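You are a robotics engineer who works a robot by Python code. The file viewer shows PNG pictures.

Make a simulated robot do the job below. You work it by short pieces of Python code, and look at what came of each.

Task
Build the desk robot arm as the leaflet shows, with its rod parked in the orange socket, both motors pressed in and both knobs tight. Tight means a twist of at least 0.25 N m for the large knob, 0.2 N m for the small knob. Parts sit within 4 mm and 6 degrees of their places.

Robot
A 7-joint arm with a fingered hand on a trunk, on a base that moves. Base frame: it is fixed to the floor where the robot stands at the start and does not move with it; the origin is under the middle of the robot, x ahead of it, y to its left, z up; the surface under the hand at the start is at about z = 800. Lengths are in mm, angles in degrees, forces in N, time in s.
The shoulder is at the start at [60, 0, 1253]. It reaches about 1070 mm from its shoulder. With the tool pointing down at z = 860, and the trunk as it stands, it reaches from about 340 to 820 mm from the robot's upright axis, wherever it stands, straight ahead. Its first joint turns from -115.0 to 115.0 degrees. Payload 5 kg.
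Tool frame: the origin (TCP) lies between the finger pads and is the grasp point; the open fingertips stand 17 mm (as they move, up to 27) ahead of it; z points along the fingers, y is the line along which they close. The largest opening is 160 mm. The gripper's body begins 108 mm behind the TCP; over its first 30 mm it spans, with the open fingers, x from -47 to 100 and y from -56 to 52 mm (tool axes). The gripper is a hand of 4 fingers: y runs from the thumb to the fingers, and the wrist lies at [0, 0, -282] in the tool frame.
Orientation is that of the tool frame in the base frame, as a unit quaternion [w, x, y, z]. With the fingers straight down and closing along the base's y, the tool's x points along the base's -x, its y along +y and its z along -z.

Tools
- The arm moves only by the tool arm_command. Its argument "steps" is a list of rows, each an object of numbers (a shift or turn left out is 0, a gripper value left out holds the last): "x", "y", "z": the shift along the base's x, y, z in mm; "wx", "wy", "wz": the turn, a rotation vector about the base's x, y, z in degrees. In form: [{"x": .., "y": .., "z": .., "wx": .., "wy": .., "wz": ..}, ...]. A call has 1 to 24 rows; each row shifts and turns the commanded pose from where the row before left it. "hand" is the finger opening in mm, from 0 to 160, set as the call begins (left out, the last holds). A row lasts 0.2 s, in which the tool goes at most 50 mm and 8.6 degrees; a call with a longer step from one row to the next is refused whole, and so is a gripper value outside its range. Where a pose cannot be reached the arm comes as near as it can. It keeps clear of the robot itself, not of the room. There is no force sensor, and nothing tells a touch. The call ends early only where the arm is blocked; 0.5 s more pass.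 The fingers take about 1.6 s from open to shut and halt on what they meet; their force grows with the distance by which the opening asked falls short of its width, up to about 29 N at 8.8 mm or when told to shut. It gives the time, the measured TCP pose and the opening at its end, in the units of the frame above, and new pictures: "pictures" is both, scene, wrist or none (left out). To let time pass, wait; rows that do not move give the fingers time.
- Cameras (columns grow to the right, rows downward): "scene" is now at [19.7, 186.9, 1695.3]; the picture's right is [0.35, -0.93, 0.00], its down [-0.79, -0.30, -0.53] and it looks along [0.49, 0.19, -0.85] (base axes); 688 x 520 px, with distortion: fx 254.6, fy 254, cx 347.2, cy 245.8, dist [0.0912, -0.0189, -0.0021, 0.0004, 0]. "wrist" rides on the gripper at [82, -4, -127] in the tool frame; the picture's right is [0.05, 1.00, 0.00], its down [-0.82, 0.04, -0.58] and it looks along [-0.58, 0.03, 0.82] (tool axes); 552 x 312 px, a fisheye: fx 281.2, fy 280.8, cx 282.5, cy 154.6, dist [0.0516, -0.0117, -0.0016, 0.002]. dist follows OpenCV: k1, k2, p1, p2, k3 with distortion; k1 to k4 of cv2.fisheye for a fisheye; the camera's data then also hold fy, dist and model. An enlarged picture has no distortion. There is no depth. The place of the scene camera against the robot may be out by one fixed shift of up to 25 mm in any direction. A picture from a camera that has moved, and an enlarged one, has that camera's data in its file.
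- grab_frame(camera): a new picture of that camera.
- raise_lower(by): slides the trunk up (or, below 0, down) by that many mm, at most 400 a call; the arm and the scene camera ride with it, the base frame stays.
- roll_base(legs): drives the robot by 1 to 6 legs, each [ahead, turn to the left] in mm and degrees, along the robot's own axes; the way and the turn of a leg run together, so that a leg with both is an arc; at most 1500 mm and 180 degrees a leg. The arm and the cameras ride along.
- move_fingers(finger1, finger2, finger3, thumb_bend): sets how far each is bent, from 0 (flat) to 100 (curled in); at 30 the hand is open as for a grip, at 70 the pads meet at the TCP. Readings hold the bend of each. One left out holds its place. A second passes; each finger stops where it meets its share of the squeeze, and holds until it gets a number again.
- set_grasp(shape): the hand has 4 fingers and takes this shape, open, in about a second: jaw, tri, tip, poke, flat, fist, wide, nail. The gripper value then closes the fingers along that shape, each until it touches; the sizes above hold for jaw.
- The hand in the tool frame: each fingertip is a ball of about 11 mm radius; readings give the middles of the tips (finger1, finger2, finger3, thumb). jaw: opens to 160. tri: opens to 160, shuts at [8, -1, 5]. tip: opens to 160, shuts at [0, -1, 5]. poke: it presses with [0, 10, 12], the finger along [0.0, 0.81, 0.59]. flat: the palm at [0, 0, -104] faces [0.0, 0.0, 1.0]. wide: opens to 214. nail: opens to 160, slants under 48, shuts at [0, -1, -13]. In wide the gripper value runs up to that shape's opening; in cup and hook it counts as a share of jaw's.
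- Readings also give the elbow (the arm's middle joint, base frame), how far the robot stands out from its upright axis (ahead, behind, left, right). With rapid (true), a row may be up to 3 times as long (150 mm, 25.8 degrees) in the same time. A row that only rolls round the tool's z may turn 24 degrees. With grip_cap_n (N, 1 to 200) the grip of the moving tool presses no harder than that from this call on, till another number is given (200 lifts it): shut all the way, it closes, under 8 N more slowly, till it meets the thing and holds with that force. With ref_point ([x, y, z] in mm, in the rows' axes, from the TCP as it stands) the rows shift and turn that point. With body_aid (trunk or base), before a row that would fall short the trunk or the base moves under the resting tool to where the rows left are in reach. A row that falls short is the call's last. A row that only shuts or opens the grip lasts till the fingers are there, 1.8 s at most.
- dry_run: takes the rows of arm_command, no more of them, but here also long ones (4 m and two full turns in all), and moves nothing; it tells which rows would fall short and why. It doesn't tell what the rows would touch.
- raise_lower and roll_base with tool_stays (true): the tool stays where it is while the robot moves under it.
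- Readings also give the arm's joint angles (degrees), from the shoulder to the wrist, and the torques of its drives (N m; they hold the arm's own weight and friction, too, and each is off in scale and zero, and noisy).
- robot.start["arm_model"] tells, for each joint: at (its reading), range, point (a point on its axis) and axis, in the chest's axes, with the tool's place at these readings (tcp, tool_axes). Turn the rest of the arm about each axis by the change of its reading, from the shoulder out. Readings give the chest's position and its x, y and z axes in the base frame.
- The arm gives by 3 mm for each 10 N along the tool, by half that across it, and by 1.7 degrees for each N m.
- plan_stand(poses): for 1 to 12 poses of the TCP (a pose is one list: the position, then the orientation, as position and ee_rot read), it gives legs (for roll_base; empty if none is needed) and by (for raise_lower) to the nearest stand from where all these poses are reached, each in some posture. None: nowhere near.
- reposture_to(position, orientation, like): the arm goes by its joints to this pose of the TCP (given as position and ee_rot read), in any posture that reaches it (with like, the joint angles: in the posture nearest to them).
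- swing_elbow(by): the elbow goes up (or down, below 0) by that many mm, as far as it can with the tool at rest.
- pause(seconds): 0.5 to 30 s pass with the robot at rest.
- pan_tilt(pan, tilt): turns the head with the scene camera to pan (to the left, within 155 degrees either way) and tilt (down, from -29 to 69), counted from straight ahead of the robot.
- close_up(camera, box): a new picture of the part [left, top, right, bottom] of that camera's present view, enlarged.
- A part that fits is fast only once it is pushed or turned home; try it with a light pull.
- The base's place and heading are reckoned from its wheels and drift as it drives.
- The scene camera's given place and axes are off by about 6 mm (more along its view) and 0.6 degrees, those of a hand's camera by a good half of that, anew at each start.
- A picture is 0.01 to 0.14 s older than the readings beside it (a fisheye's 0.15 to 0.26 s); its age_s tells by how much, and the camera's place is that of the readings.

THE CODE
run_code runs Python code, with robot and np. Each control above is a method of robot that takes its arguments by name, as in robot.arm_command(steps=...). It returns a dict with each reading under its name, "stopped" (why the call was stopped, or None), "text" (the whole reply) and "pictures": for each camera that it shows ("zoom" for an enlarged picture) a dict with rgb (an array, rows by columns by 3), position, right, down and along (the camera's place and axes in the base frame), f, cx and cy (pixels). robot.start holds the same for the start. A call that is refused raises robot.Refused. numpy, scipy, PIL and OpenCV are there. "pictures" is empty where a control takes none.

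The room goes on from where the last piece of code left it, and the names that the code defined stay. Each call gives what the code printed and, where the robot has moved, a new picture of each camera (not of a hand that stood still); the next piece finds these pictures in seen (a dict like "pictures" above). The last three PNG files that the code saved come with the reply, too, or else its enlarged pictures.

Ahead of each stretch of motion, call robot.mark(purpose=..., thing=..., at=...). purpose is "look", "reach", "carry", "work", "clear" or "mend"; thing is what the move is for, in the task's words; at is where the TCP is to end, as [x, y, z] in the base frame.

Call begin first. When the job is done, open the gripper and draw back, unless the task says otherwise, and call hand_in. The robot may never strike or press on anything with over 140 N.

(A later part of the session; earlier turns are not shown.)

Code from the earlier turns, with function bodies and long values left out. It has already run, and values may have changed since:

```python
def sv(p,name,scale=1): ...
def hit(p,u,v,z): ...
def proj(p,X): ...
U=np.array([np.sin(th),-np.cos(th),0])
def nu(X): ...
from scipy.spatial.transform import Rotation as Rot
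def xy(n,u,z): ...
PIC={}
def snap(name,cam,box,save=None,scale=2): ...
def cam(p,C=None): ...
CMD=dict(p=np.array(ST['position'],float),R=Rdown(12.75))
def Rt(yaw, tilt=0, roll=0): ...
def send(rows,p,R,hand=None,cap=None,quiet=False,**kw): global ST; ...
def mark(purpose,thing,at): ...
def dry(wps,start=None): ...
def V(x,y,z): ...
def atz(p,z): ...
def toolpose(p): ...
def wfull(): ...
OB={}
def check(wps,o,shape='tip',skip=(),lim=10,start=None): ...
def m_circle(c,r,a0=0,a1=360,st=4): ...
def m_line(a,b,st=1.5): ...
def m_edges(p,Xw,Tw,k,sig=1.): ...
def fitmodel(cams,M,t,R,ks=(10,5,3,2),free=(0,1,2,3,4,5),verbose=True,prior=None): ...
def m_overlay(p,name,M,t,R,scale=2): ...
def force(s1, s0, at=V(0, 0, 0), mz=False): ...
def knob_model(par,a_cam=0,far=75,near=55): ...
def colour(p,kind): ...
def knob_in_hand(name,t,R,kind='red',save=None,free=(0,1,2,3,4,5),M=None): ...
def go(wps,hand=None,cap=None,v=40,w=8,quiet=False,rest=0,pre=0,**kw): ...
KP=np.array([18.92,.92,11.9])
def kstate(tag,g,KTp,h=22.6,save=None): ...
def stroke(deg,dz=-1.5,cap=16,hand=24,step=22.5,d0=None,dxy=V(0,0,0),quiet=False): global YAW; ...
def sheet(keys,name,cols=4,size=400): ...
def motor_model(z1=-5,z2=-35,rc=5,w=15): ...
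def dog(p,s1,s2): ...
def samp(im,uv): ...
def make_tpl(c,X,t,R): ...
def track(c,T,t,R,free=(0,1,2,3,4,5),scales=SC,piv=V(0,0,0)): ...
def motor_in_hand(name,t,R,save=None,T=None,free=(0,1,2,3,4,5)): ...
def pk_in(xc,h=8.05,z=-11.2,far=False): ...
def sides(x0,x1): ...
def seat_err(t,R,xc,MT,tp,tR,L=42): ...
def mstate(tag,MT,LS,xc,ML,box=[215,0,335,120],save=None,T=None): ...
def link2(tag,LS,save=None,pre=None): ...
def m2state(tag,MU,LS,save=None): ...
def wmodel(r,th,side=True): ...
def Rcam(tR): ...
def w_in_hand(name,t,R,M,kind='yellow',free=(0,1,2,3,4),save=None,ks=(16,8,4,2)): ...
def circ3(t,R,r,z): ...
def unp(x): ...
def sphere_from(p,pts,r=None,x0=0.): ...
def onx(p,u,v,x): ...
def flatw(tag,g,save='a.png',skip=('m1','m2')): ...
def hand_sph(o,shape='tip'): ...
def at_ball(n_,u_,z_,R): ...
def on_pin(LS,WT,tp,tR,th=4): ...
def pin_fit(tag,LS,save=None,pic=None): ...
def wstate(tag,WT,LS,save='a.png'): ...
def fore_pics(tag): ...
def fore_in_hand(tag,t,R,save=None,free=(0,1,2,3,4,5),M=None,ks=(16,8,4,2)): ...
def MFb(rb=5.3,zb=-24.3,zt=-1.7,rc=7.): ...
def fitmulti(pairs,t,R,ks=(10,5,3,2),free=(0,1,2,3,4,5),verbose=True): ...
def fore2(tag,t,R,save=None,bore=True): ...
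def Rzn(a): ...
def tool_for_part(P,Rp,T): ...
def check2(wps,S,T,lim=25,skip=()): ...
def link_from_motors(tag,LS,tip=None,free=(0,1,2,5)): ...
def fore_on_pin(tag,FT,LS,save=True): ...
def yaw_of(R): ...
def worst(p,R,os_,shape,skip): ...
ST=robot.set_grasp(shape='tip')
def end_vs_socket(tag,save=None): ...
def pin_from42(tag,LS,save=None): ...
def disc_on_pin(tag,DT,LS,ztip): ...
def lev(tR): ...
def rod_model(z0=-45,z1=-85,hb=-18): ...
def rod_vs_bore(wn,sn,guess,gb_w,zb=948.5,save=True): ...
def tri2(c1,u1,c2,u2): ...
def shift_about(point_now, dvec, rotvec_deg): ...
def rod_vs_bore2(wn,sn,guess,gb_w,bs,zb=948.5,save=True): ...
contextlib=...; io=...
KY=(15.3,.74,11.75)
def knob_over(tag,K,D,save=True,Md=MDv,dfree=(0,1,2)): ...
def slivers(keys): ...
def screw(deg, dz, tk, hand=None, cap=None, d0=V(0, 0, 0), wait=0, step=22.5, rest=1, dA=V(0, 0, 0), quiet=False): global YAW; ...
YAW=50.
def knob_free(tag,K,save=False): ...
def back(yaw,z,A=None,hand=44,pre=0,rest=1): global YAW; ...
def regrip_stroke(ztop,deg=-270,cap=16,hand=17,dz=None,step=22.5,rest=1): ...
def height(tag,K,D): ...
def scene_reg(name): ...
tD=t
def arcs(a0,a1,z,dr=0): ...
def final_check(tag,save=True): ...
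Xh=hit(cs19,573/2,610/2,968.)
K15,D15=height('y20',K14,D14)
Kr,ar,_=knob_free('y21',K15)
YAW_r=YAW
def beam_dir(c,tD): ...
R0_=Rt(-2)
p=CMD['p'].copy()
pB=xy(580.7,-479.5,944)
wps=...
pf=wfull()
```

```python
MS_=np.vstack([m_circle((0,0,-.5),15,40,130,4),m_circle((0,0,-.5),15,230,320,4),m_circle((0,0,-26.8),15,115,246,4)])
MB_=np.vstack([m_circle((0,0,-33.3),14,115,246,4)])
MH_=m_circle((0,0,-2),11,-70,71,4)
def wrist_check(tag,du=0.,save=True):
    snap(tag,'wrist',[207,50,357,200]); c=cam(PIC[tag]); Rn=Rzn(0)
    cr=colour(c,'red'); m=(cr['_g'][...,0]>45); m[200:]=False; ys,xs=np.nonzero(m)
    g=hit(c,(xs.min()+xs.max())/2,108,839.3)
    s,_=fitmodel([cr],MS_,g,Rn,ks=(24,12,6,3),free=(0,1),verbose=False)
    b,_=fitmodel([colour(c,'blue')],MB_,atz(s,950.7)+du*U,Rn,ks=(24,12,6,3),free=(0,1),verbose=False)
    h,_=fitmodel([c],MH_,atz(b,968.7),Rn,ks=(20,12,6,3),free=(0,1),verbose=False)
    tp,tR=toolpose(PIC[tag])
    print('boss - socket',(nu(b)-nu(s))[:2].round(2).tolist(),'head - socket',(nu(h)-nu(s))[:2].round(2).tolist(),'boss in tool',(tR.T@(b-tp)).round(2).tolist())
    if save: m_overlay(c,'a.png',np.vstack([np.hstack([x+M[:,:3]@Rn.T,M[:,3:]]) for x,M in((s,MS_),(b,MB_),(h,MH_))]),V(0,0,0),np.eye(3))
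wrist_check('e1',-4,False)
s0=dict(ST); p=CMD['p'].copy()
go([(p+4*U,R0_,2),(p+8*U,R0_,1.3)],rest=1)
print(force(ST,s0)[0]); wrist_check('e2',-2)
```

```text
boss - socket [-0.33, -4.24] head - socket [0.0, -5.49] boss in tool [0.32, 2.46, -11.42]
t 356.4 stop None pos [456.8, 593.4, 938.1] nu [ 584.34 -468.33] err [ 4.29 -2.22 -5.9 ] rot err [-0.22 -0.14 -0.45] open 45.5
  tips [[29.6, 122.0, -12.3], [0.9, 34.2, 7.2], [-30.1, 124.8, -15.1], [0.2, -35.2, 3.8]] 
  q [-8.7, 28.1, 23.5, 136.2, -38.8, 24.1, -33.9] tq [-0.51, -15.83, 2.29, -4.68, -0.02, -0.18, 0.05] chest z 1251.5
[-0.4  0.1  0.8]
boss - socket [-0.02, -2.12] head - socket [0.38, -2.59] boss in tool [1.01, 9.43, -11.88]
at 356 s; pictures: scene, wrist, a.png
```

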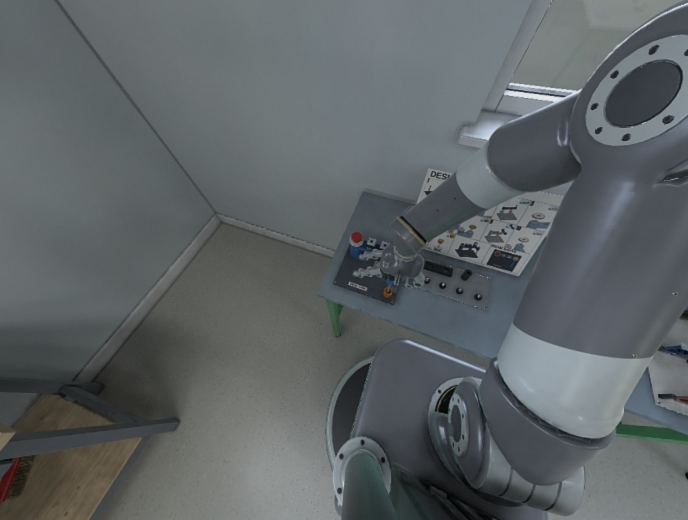

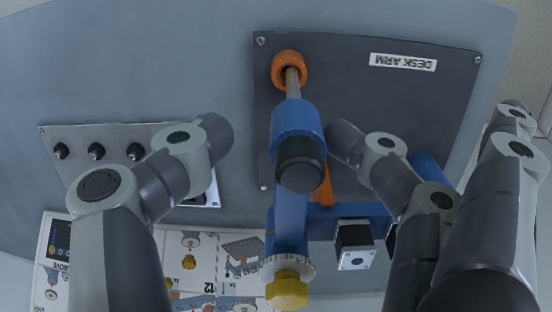

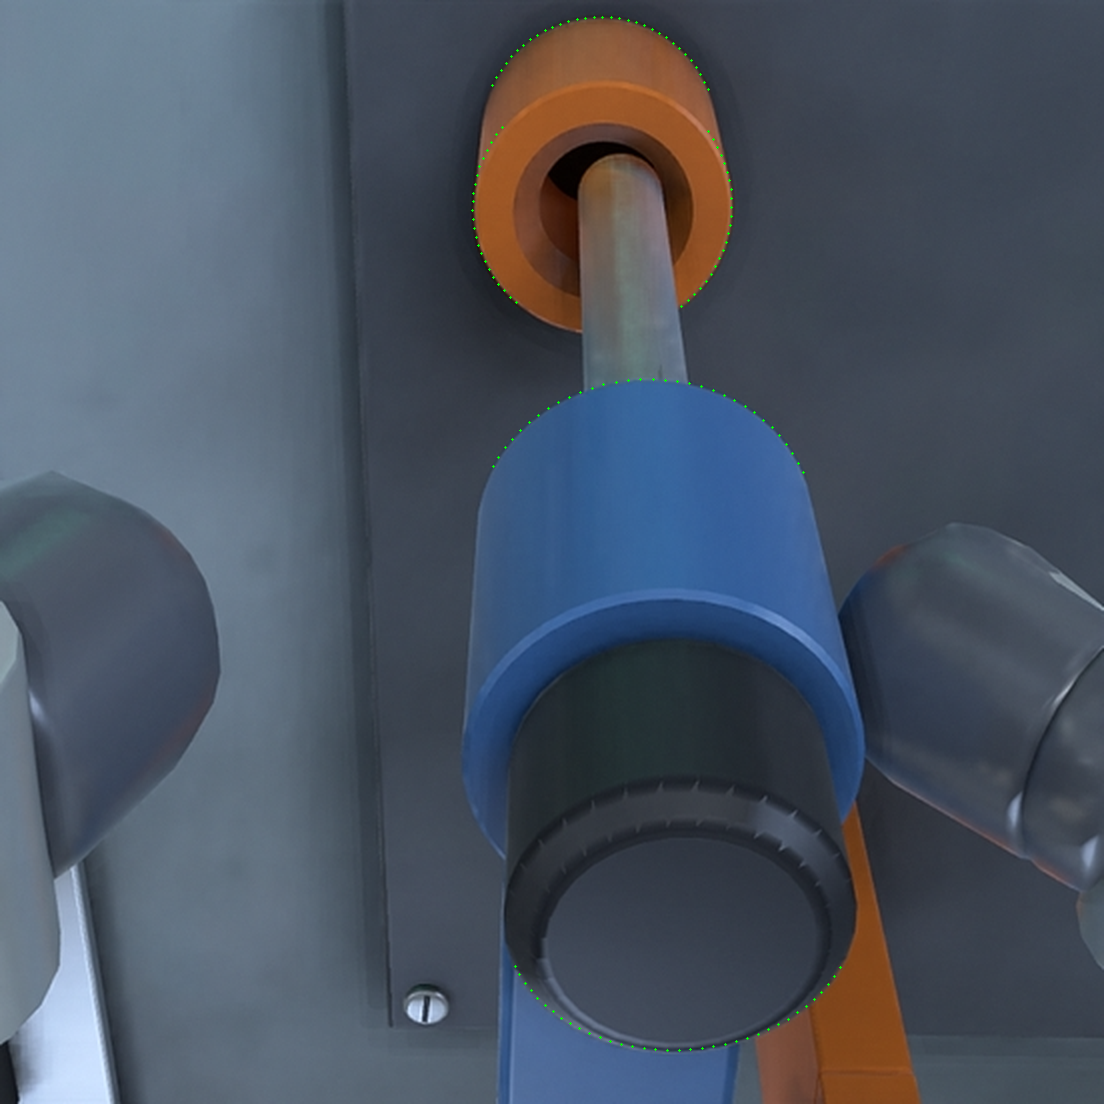

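```python
p=CMD['p'].copy()
go([(p+2.2*U,R0_,1.1)],rest=1)
print(force(ST,s0)[0]); wrist_check('e3',0)
```

```text
t 357.2 stop None pos [456.5, 591.7, 937.9] nu [ 583.65 -466.75] err [ 3.47 -1.78 -6.1 ] rot err [-0.22 -0.14 -0.45] open 45.6
  tips [[29.6, 122.0, -12.3], [0.9, 34.2, 7.2], [-30.1, 124.8, -15.1], [0.2, -35.2, 3.8]] 
  q [-8.5, 28.1, 23.5, 136.4, -38.9, 23.9, -34.0] tq [0.69, -15.29, 2.5, -4.57, 0.04, -0.08, -0.08] chest z 1251.6
[-0.2  0.3  1.3]
boss - socket [-0.02, -1.03] head - socket [0.78, -1.45] boss in tool [0.1, 9.65, -12.33]
at 357 s; pictures: scene, wrist, a.png
```

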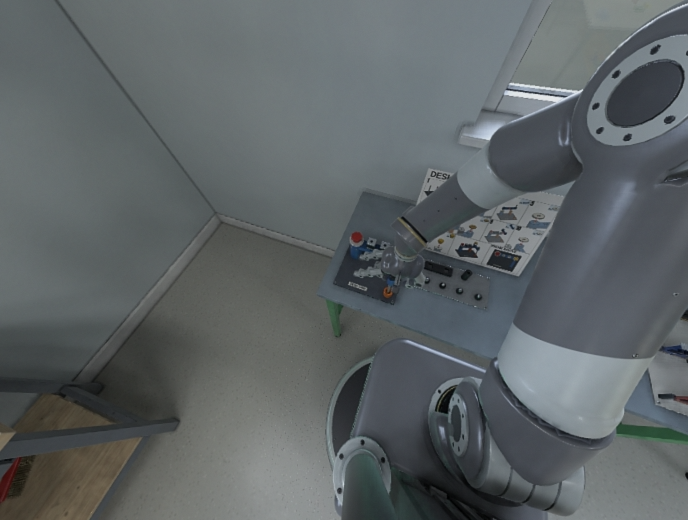

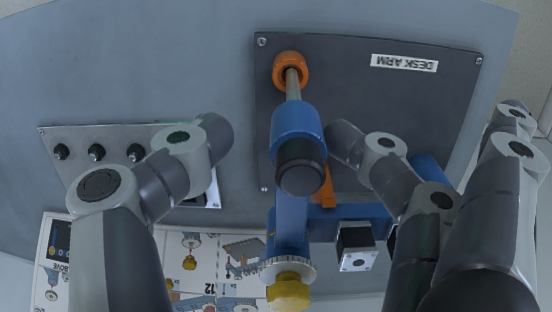

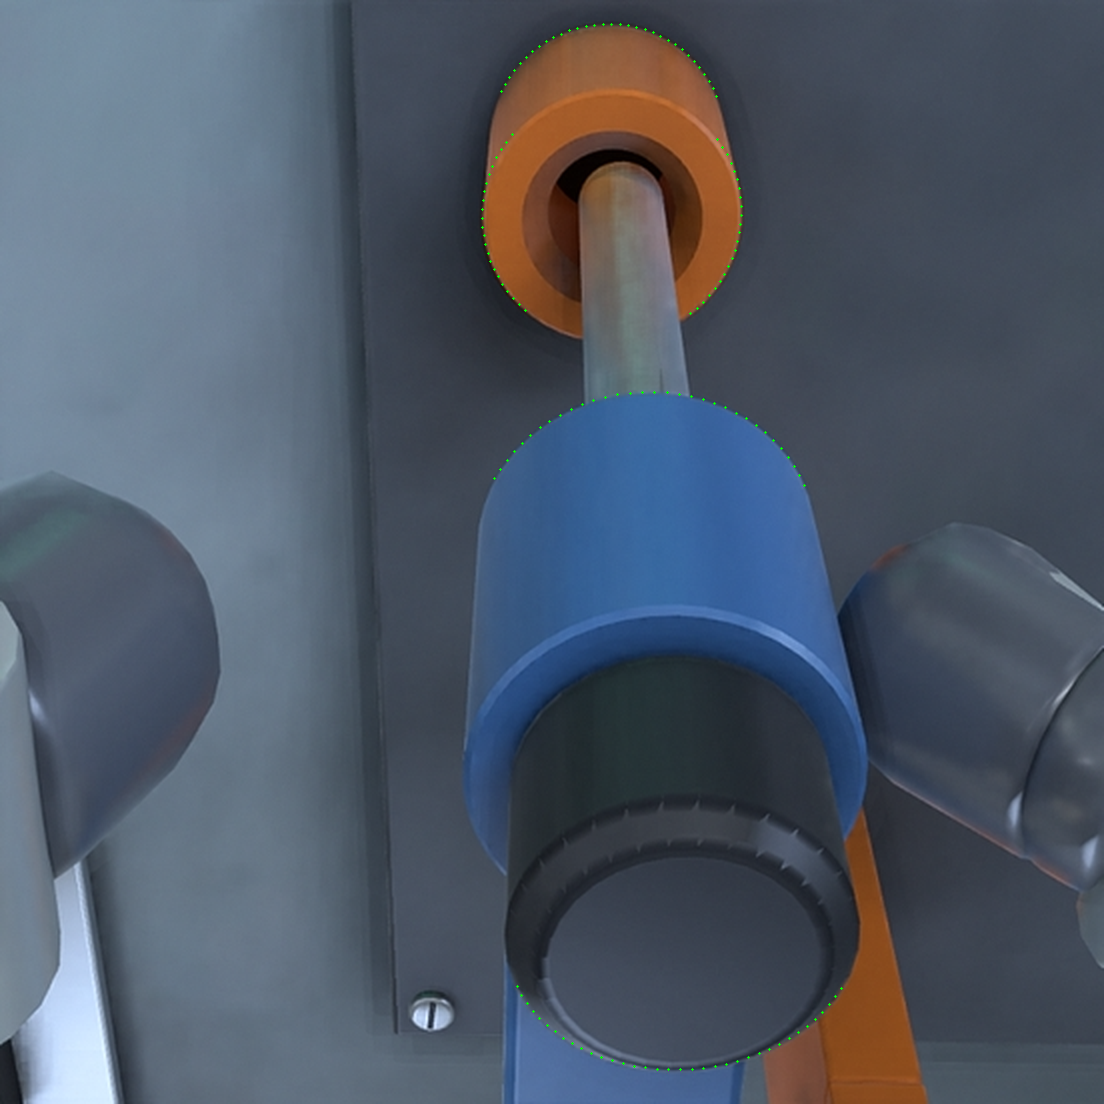

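```python
p=CMD['p'].copy()
mark('clear','forearm',xy(560,-300,1090))
go([(p-8*U+V(0,0,3),R0_,4)],rest=1)
wrist_check('e4',-1)
snap('e4k','wrist',[225,222,345,312],'b.png',2); snap('e4m','wrist',[300,200,420,300],'c.png',2)
```

```text
t 358.1 stop None pos [454.6, 600.2, 942.0] nu [ 583.82 -475.46] err [ 3.46 -1.05 -5.  ] rot err [-0.09 -0.24 -0.45] open 45.4
  tips [[29.6, 122.0, -12.3], [0.9, 34.2, 7.2], [-30.1, 124.8, -15.1], [0.2, -35.2, 3.8]] 
  q [-9.1, 27.9, 24.1, 135.7, -38.5, 24.9, -33.9] tq [-0.28, -15.52, 2.39, -4.69, 0.05, -0.08, 0.02] chest z 1251.6
boss - socket [0.38, -0.31] head - socket [0.52, -1.23] boss in tool [0.09, 2.9, -9.21]
at 358 s; pictures: scene, wrist, a.png, b.png, c.png
```

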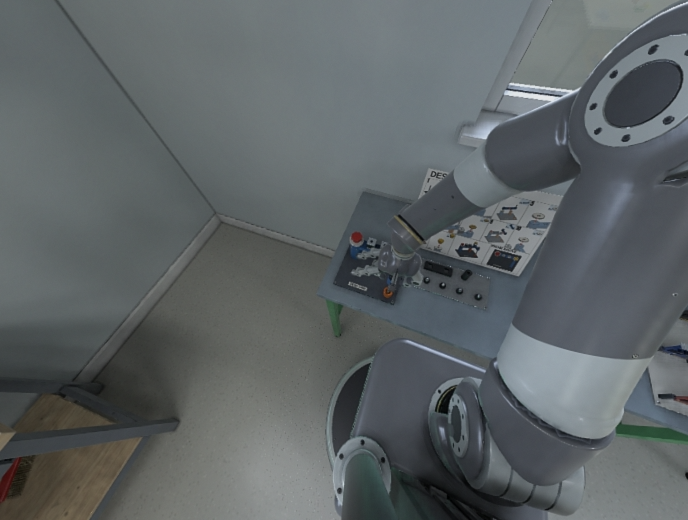

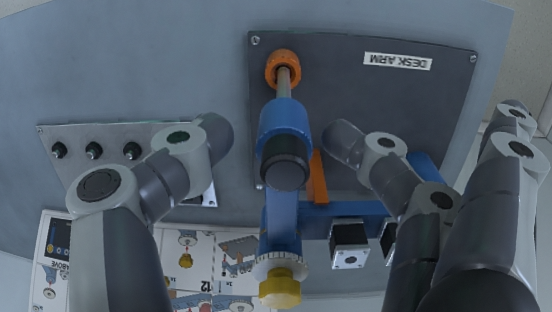

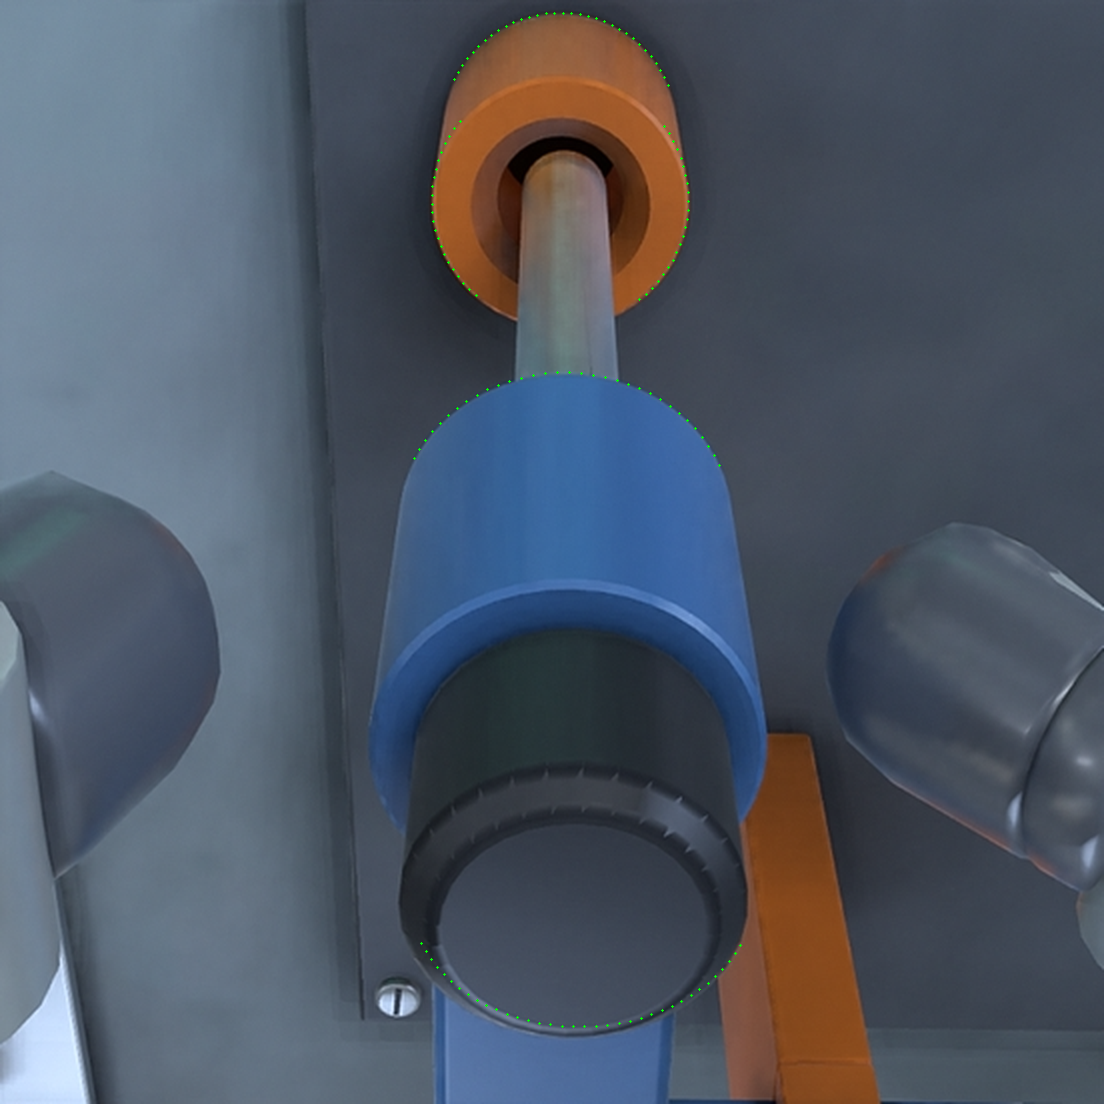

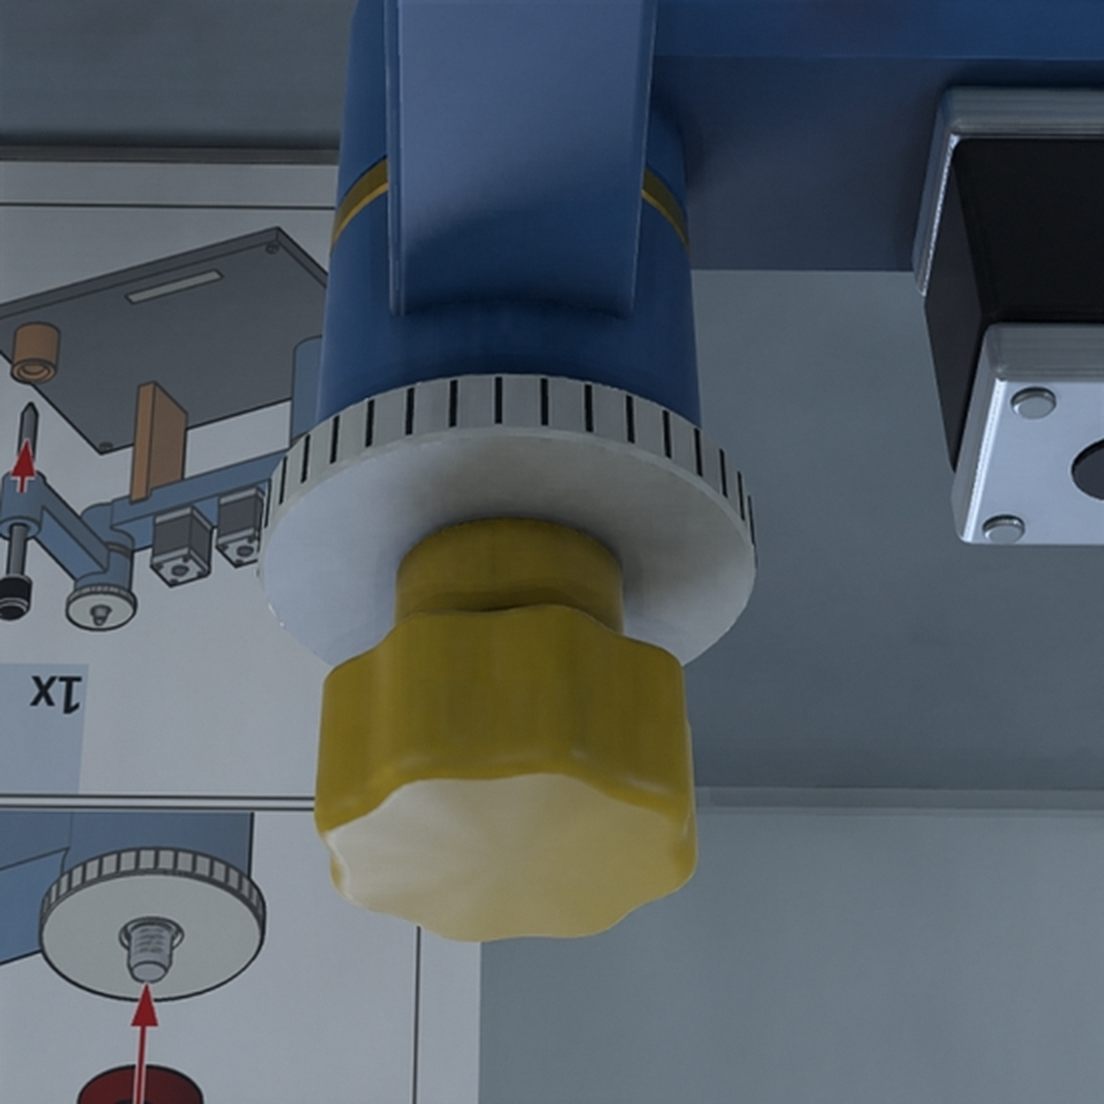

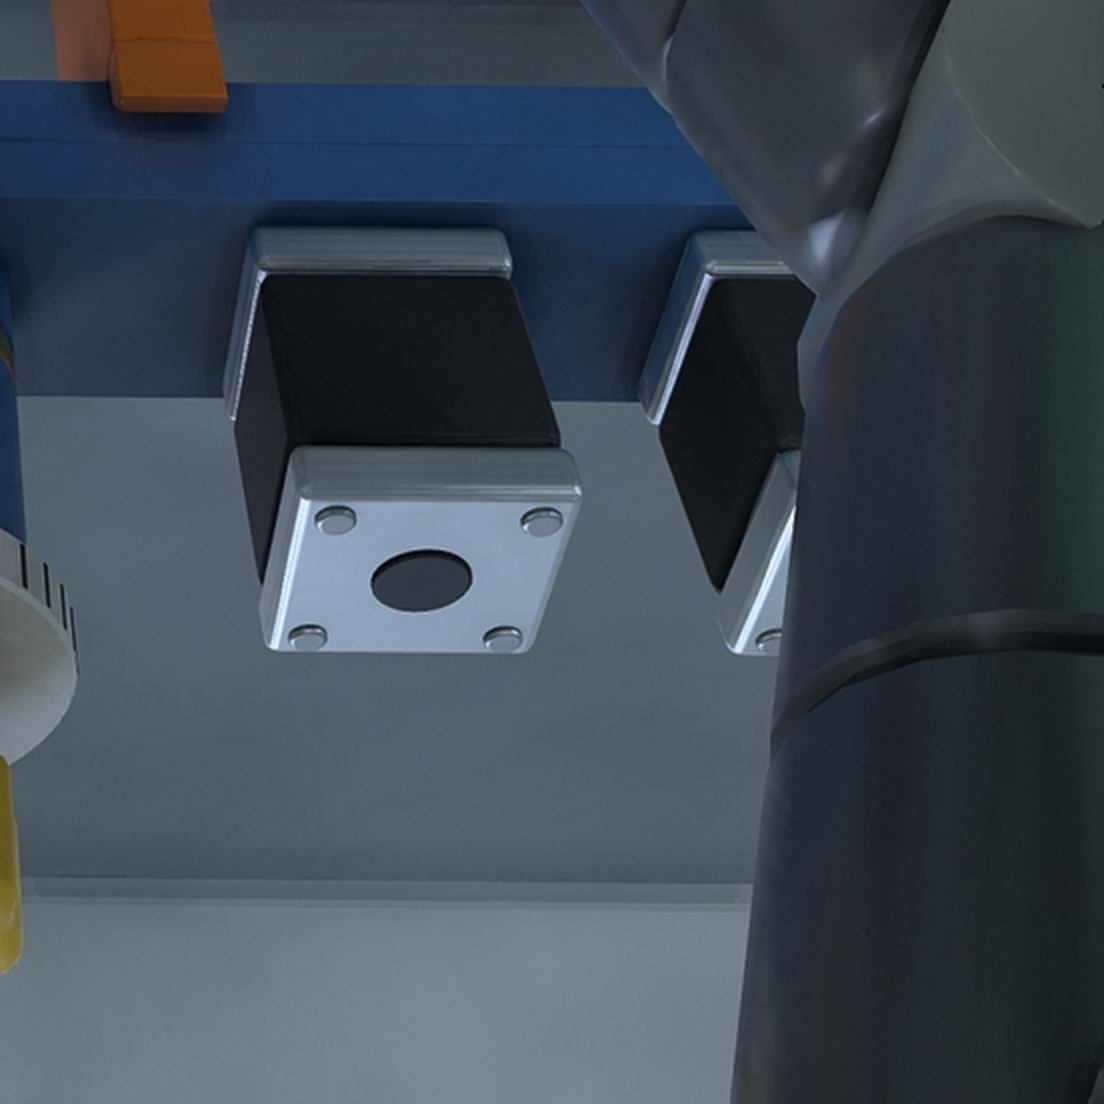

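```python
p=CMD['p'].copy()
wps=[(p+V(0,0,20),R0_,14),(p+V(0,0,65),R0_,30),(xy(610,-400,1065),Rt(0)),(xy(650,-200,1090),Rt(5))]
check(wps,80,'tip',lim=14); dry(wps)
go(wps,hand=90,v=42,rest=2)
snap('fin','scene',[335,222,425,307],'b.png',2)
snap('tmp','scene',[378,262,412,302]); HEADPX=proj(cam(PIC['tmp']),(Xh+4.3*U)[None])[0]
final_check('fc4')
```

```text
clearance {}
every row is in reach
fingertips at the last pose, as now bent (base frame): [[520.0, 452.0, 1098.0], [577.0, 378.0, 1078.0], [576.0, 474.0, 1100.0], [599.0, 313.0, 1081.0]]
t 361.1 stop None pos [587.9, 344.8, 1085.0] nu [ 652.84 -195.75] err [ 3.76 -3.45 -5.  ] rot err [ 0.02 -0.11 -0.06] open 89.4
  tips [[29.6, 122.0, -12.3], [0.4, 54.4, 6.8], [-30.1, 124.8, -15.1], [0.6, -57.0, 3.4]] 
  q [37.5, 10.0, 26.4, 128.2, -19.6, 50.0, -115.5] tq [-0.83, -13.34, 1.53, -7.47, 0.04, -0.08, 0.06] chest z 1251.6
socket [581.72, -474.05, 839.3] head - socket [1.59, -0.56, 128.7] boss - socket [0.83, -0.22, 111.2]
at 361 s; pictures: scene, wrist, b.png, a.png
```

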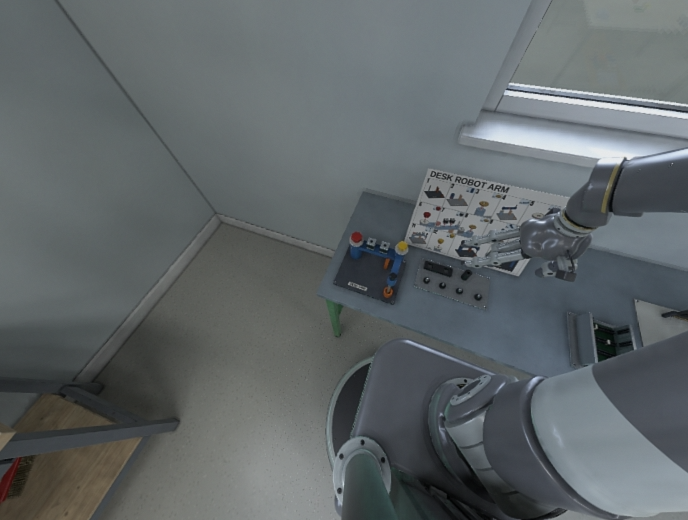

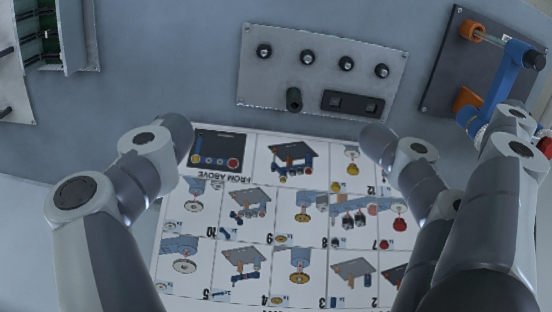

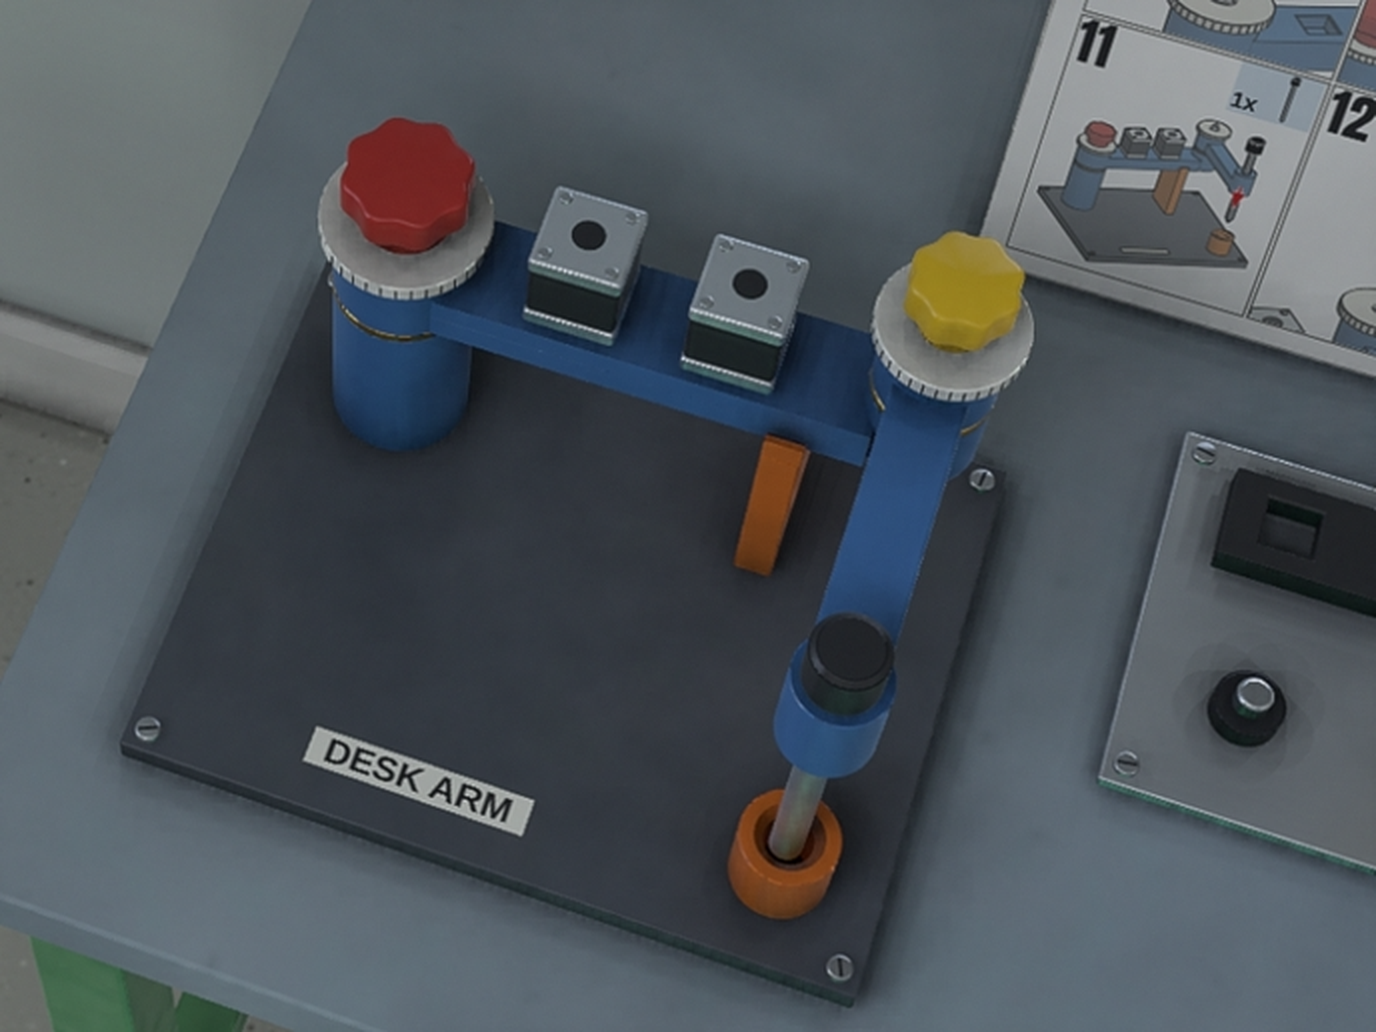

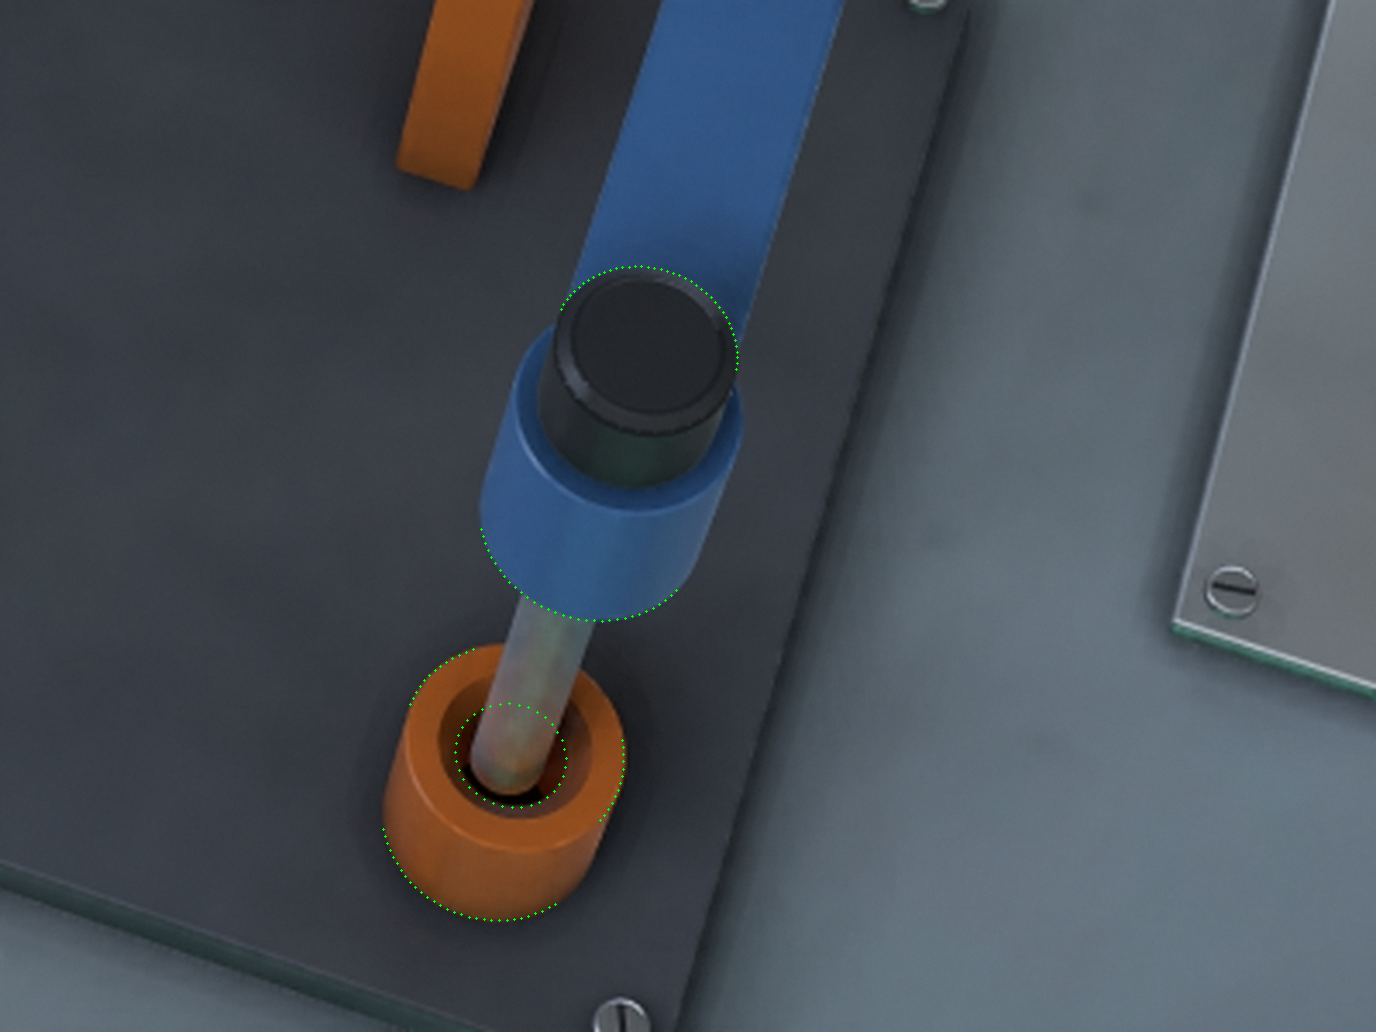

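```python
snap('finY','scene',[390,236,414,260]); snap('finR','scene',[343,226,369,252])
def knob_angle(name,kind,par,g,save=None):
    c=colour(cam(PIC[name]),kind); best=None
    for y0 in range(0,45,9):
        R=Rot.from_euler('z',y0,degrees=True).as_matrix(); d=R.T@(c['position']-g); M=knob_model(par,np.degrees(np.arctan2(d[1],d[0])),80,0)[:-1]
        t,R=fitmodel([c],M,g,R,ks=(20,10,5,3),free=(0,1,5),verbose=False)
        i,e,n_=m_edges(c,t+M[:,:3]@R.T,M[:,3:]@R.T,5); r_=np.mean(np.minimum(abs(((proj(c,t+M[i,:3]@R.T)-e)*n_).sum(1)),3))+3*(1-len(i)/len(M))
        if best is None or r_<best[0]: best=(r_,t,R,M)
    r_,t,R,M=best; print(name,PIC[name]['st']['time_s'],'hollow at',round(np.degrees(np.arctan2(R[1,0],R[0,0]))%45,1),'res',round(r_,2),nu(t))
    if save: m_overlay(c,save,M,t,R)
knob_angle('finY','yellow',KY,xy(697.5,-473.5,972),'a.png'); print('yellow at release',(13.7+YAW_r-ar)%45)
knob_angle('finR','red',KP,xy(699.5,-632.5,942.5),'b.png'); knob_angle('sfin0','red',KP,xy(699.5,-632.5,942.5))
for k in ('k16','k17','k18'):
    p_=PIC[k]; tp,tR=toolpose(p_)
    try:
        with contextlib.redirect_stdout(io.StringIO()): K=knob_in_hand(k,V(0.5,-.5,-3),Rot.from_euler('z',-4,degrees=True).as_matrix()@np.diag([1,-1,-1.]),free=(0,1,2,5))
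        Rw=tR@K[1]; print(k,p_['st']['time_s'],p_['st']['joint torques'][6],round(np.degrees(np.arctan2(Rw[1,0],Rw[0,0]))%45,1),K[0].round(1))
    except Exception as e: print(k,e)
```

```text
finY 361.1 hollow at 19.7 res 0.26 [ 697.9 -472.3  972. ]
yellow at release 17.91366475063377
finR 361.1 hollow at 21.9 res 0.11 [ 699.1 -632.4  942.5]
sfin0 293.6 hollow at 21.8 res 0.19 [ 699.2 -632.5  942.5]
k16 137.6 0.28 6.2 [ 0.5  0.4 -4.1]
k17 142.4 0.02 6.6 [-0.1  0.9 -2.8]
k18 145.1 0.43 20.5 [ 0.7 -0.9 -4.3]
at 361 s; pictures: a.png, b.png
```

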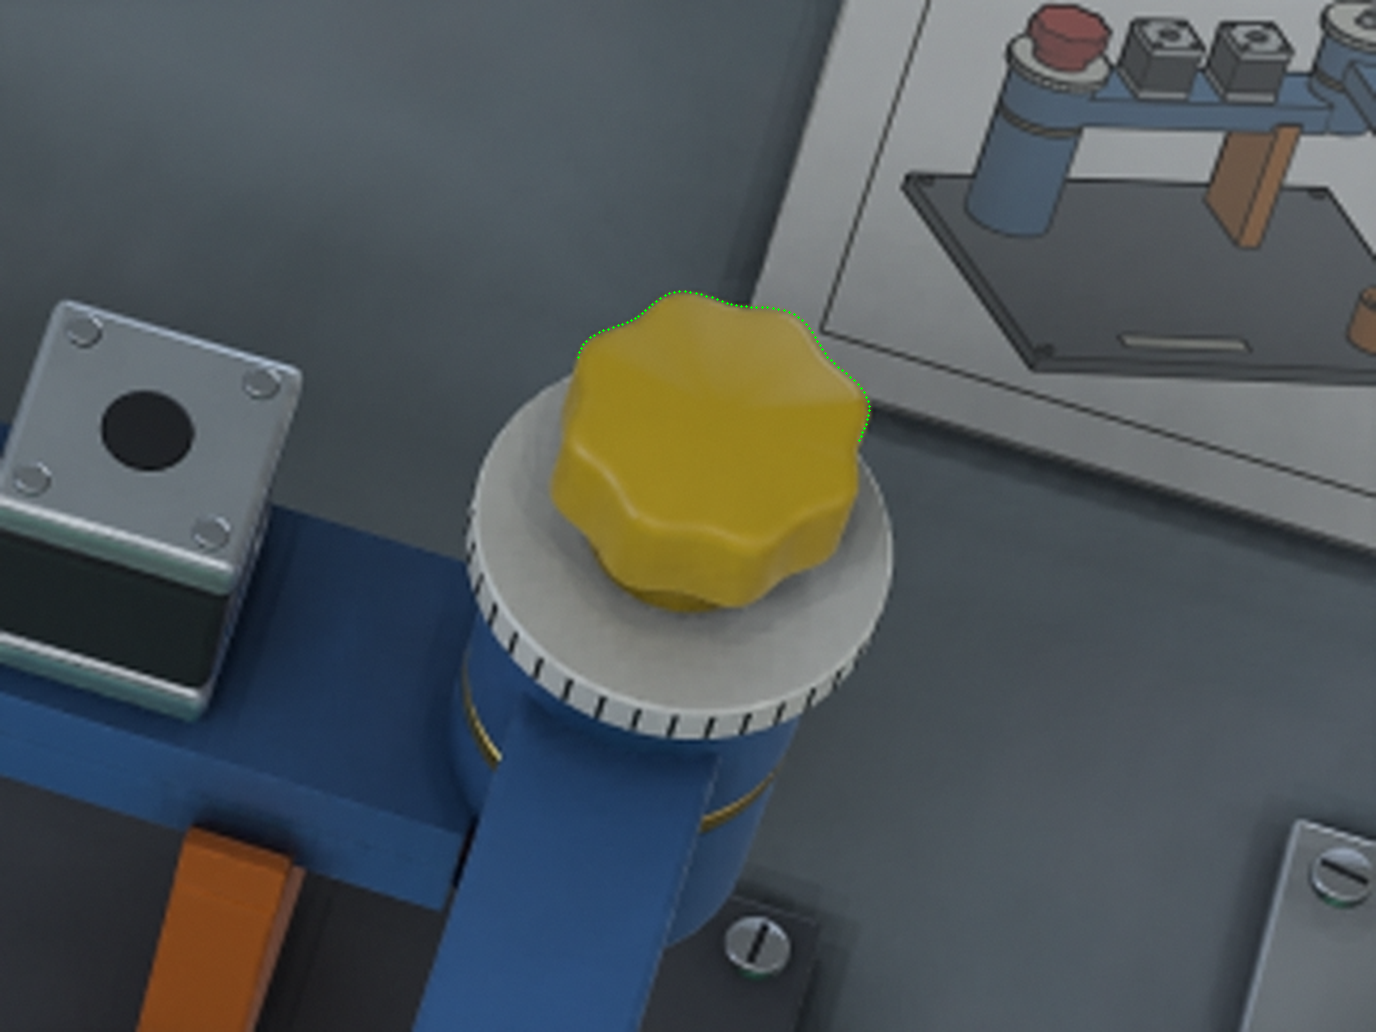

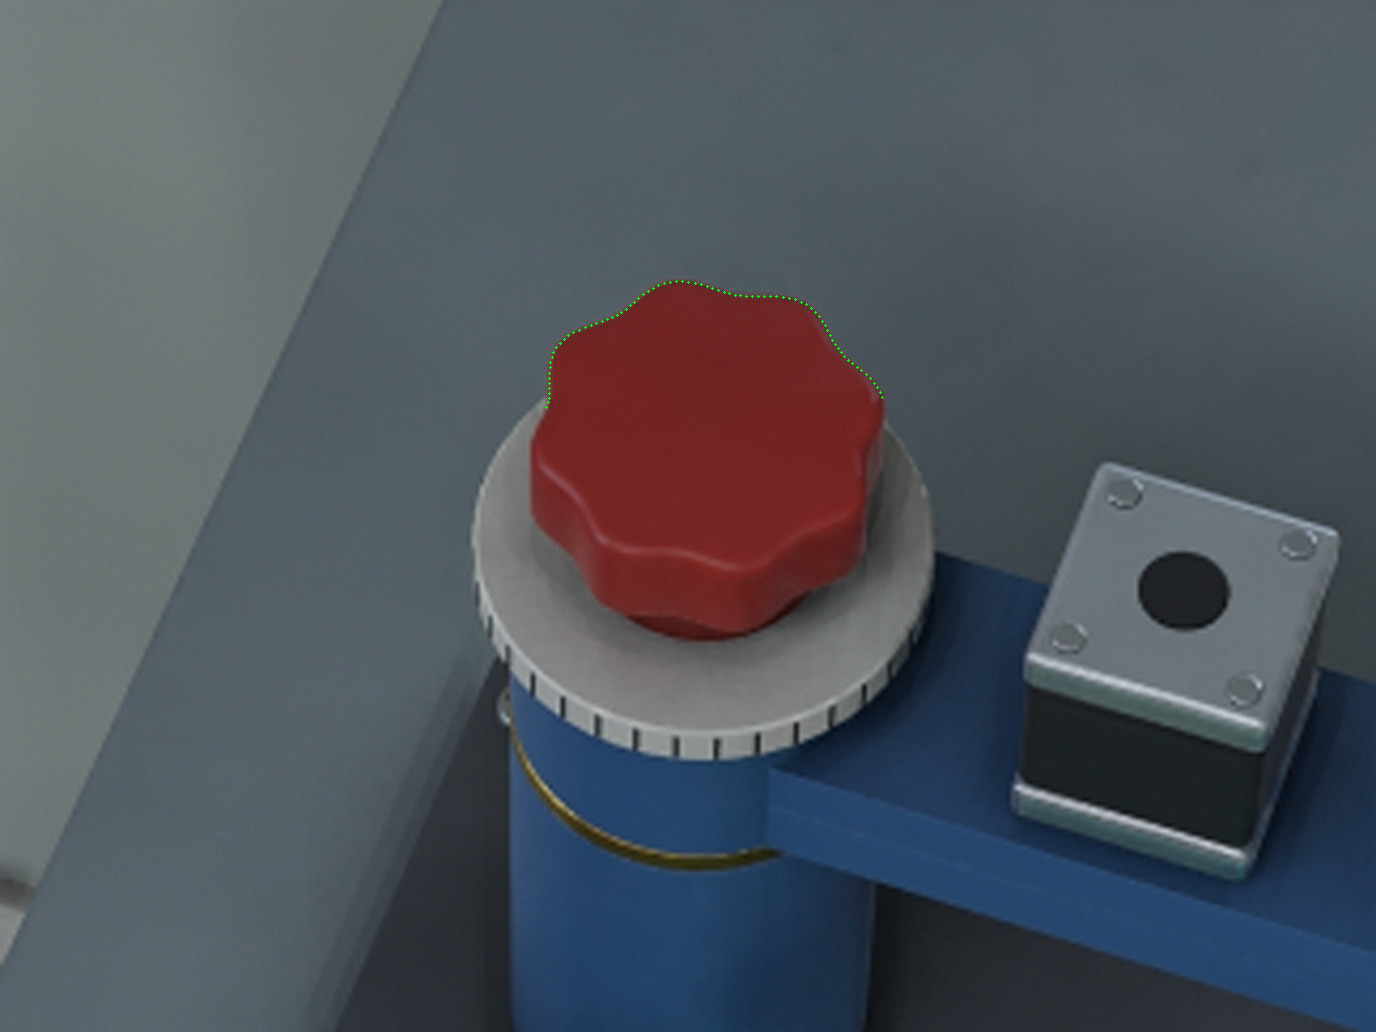

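Request:
hand_in()

```text
Handed in.
```

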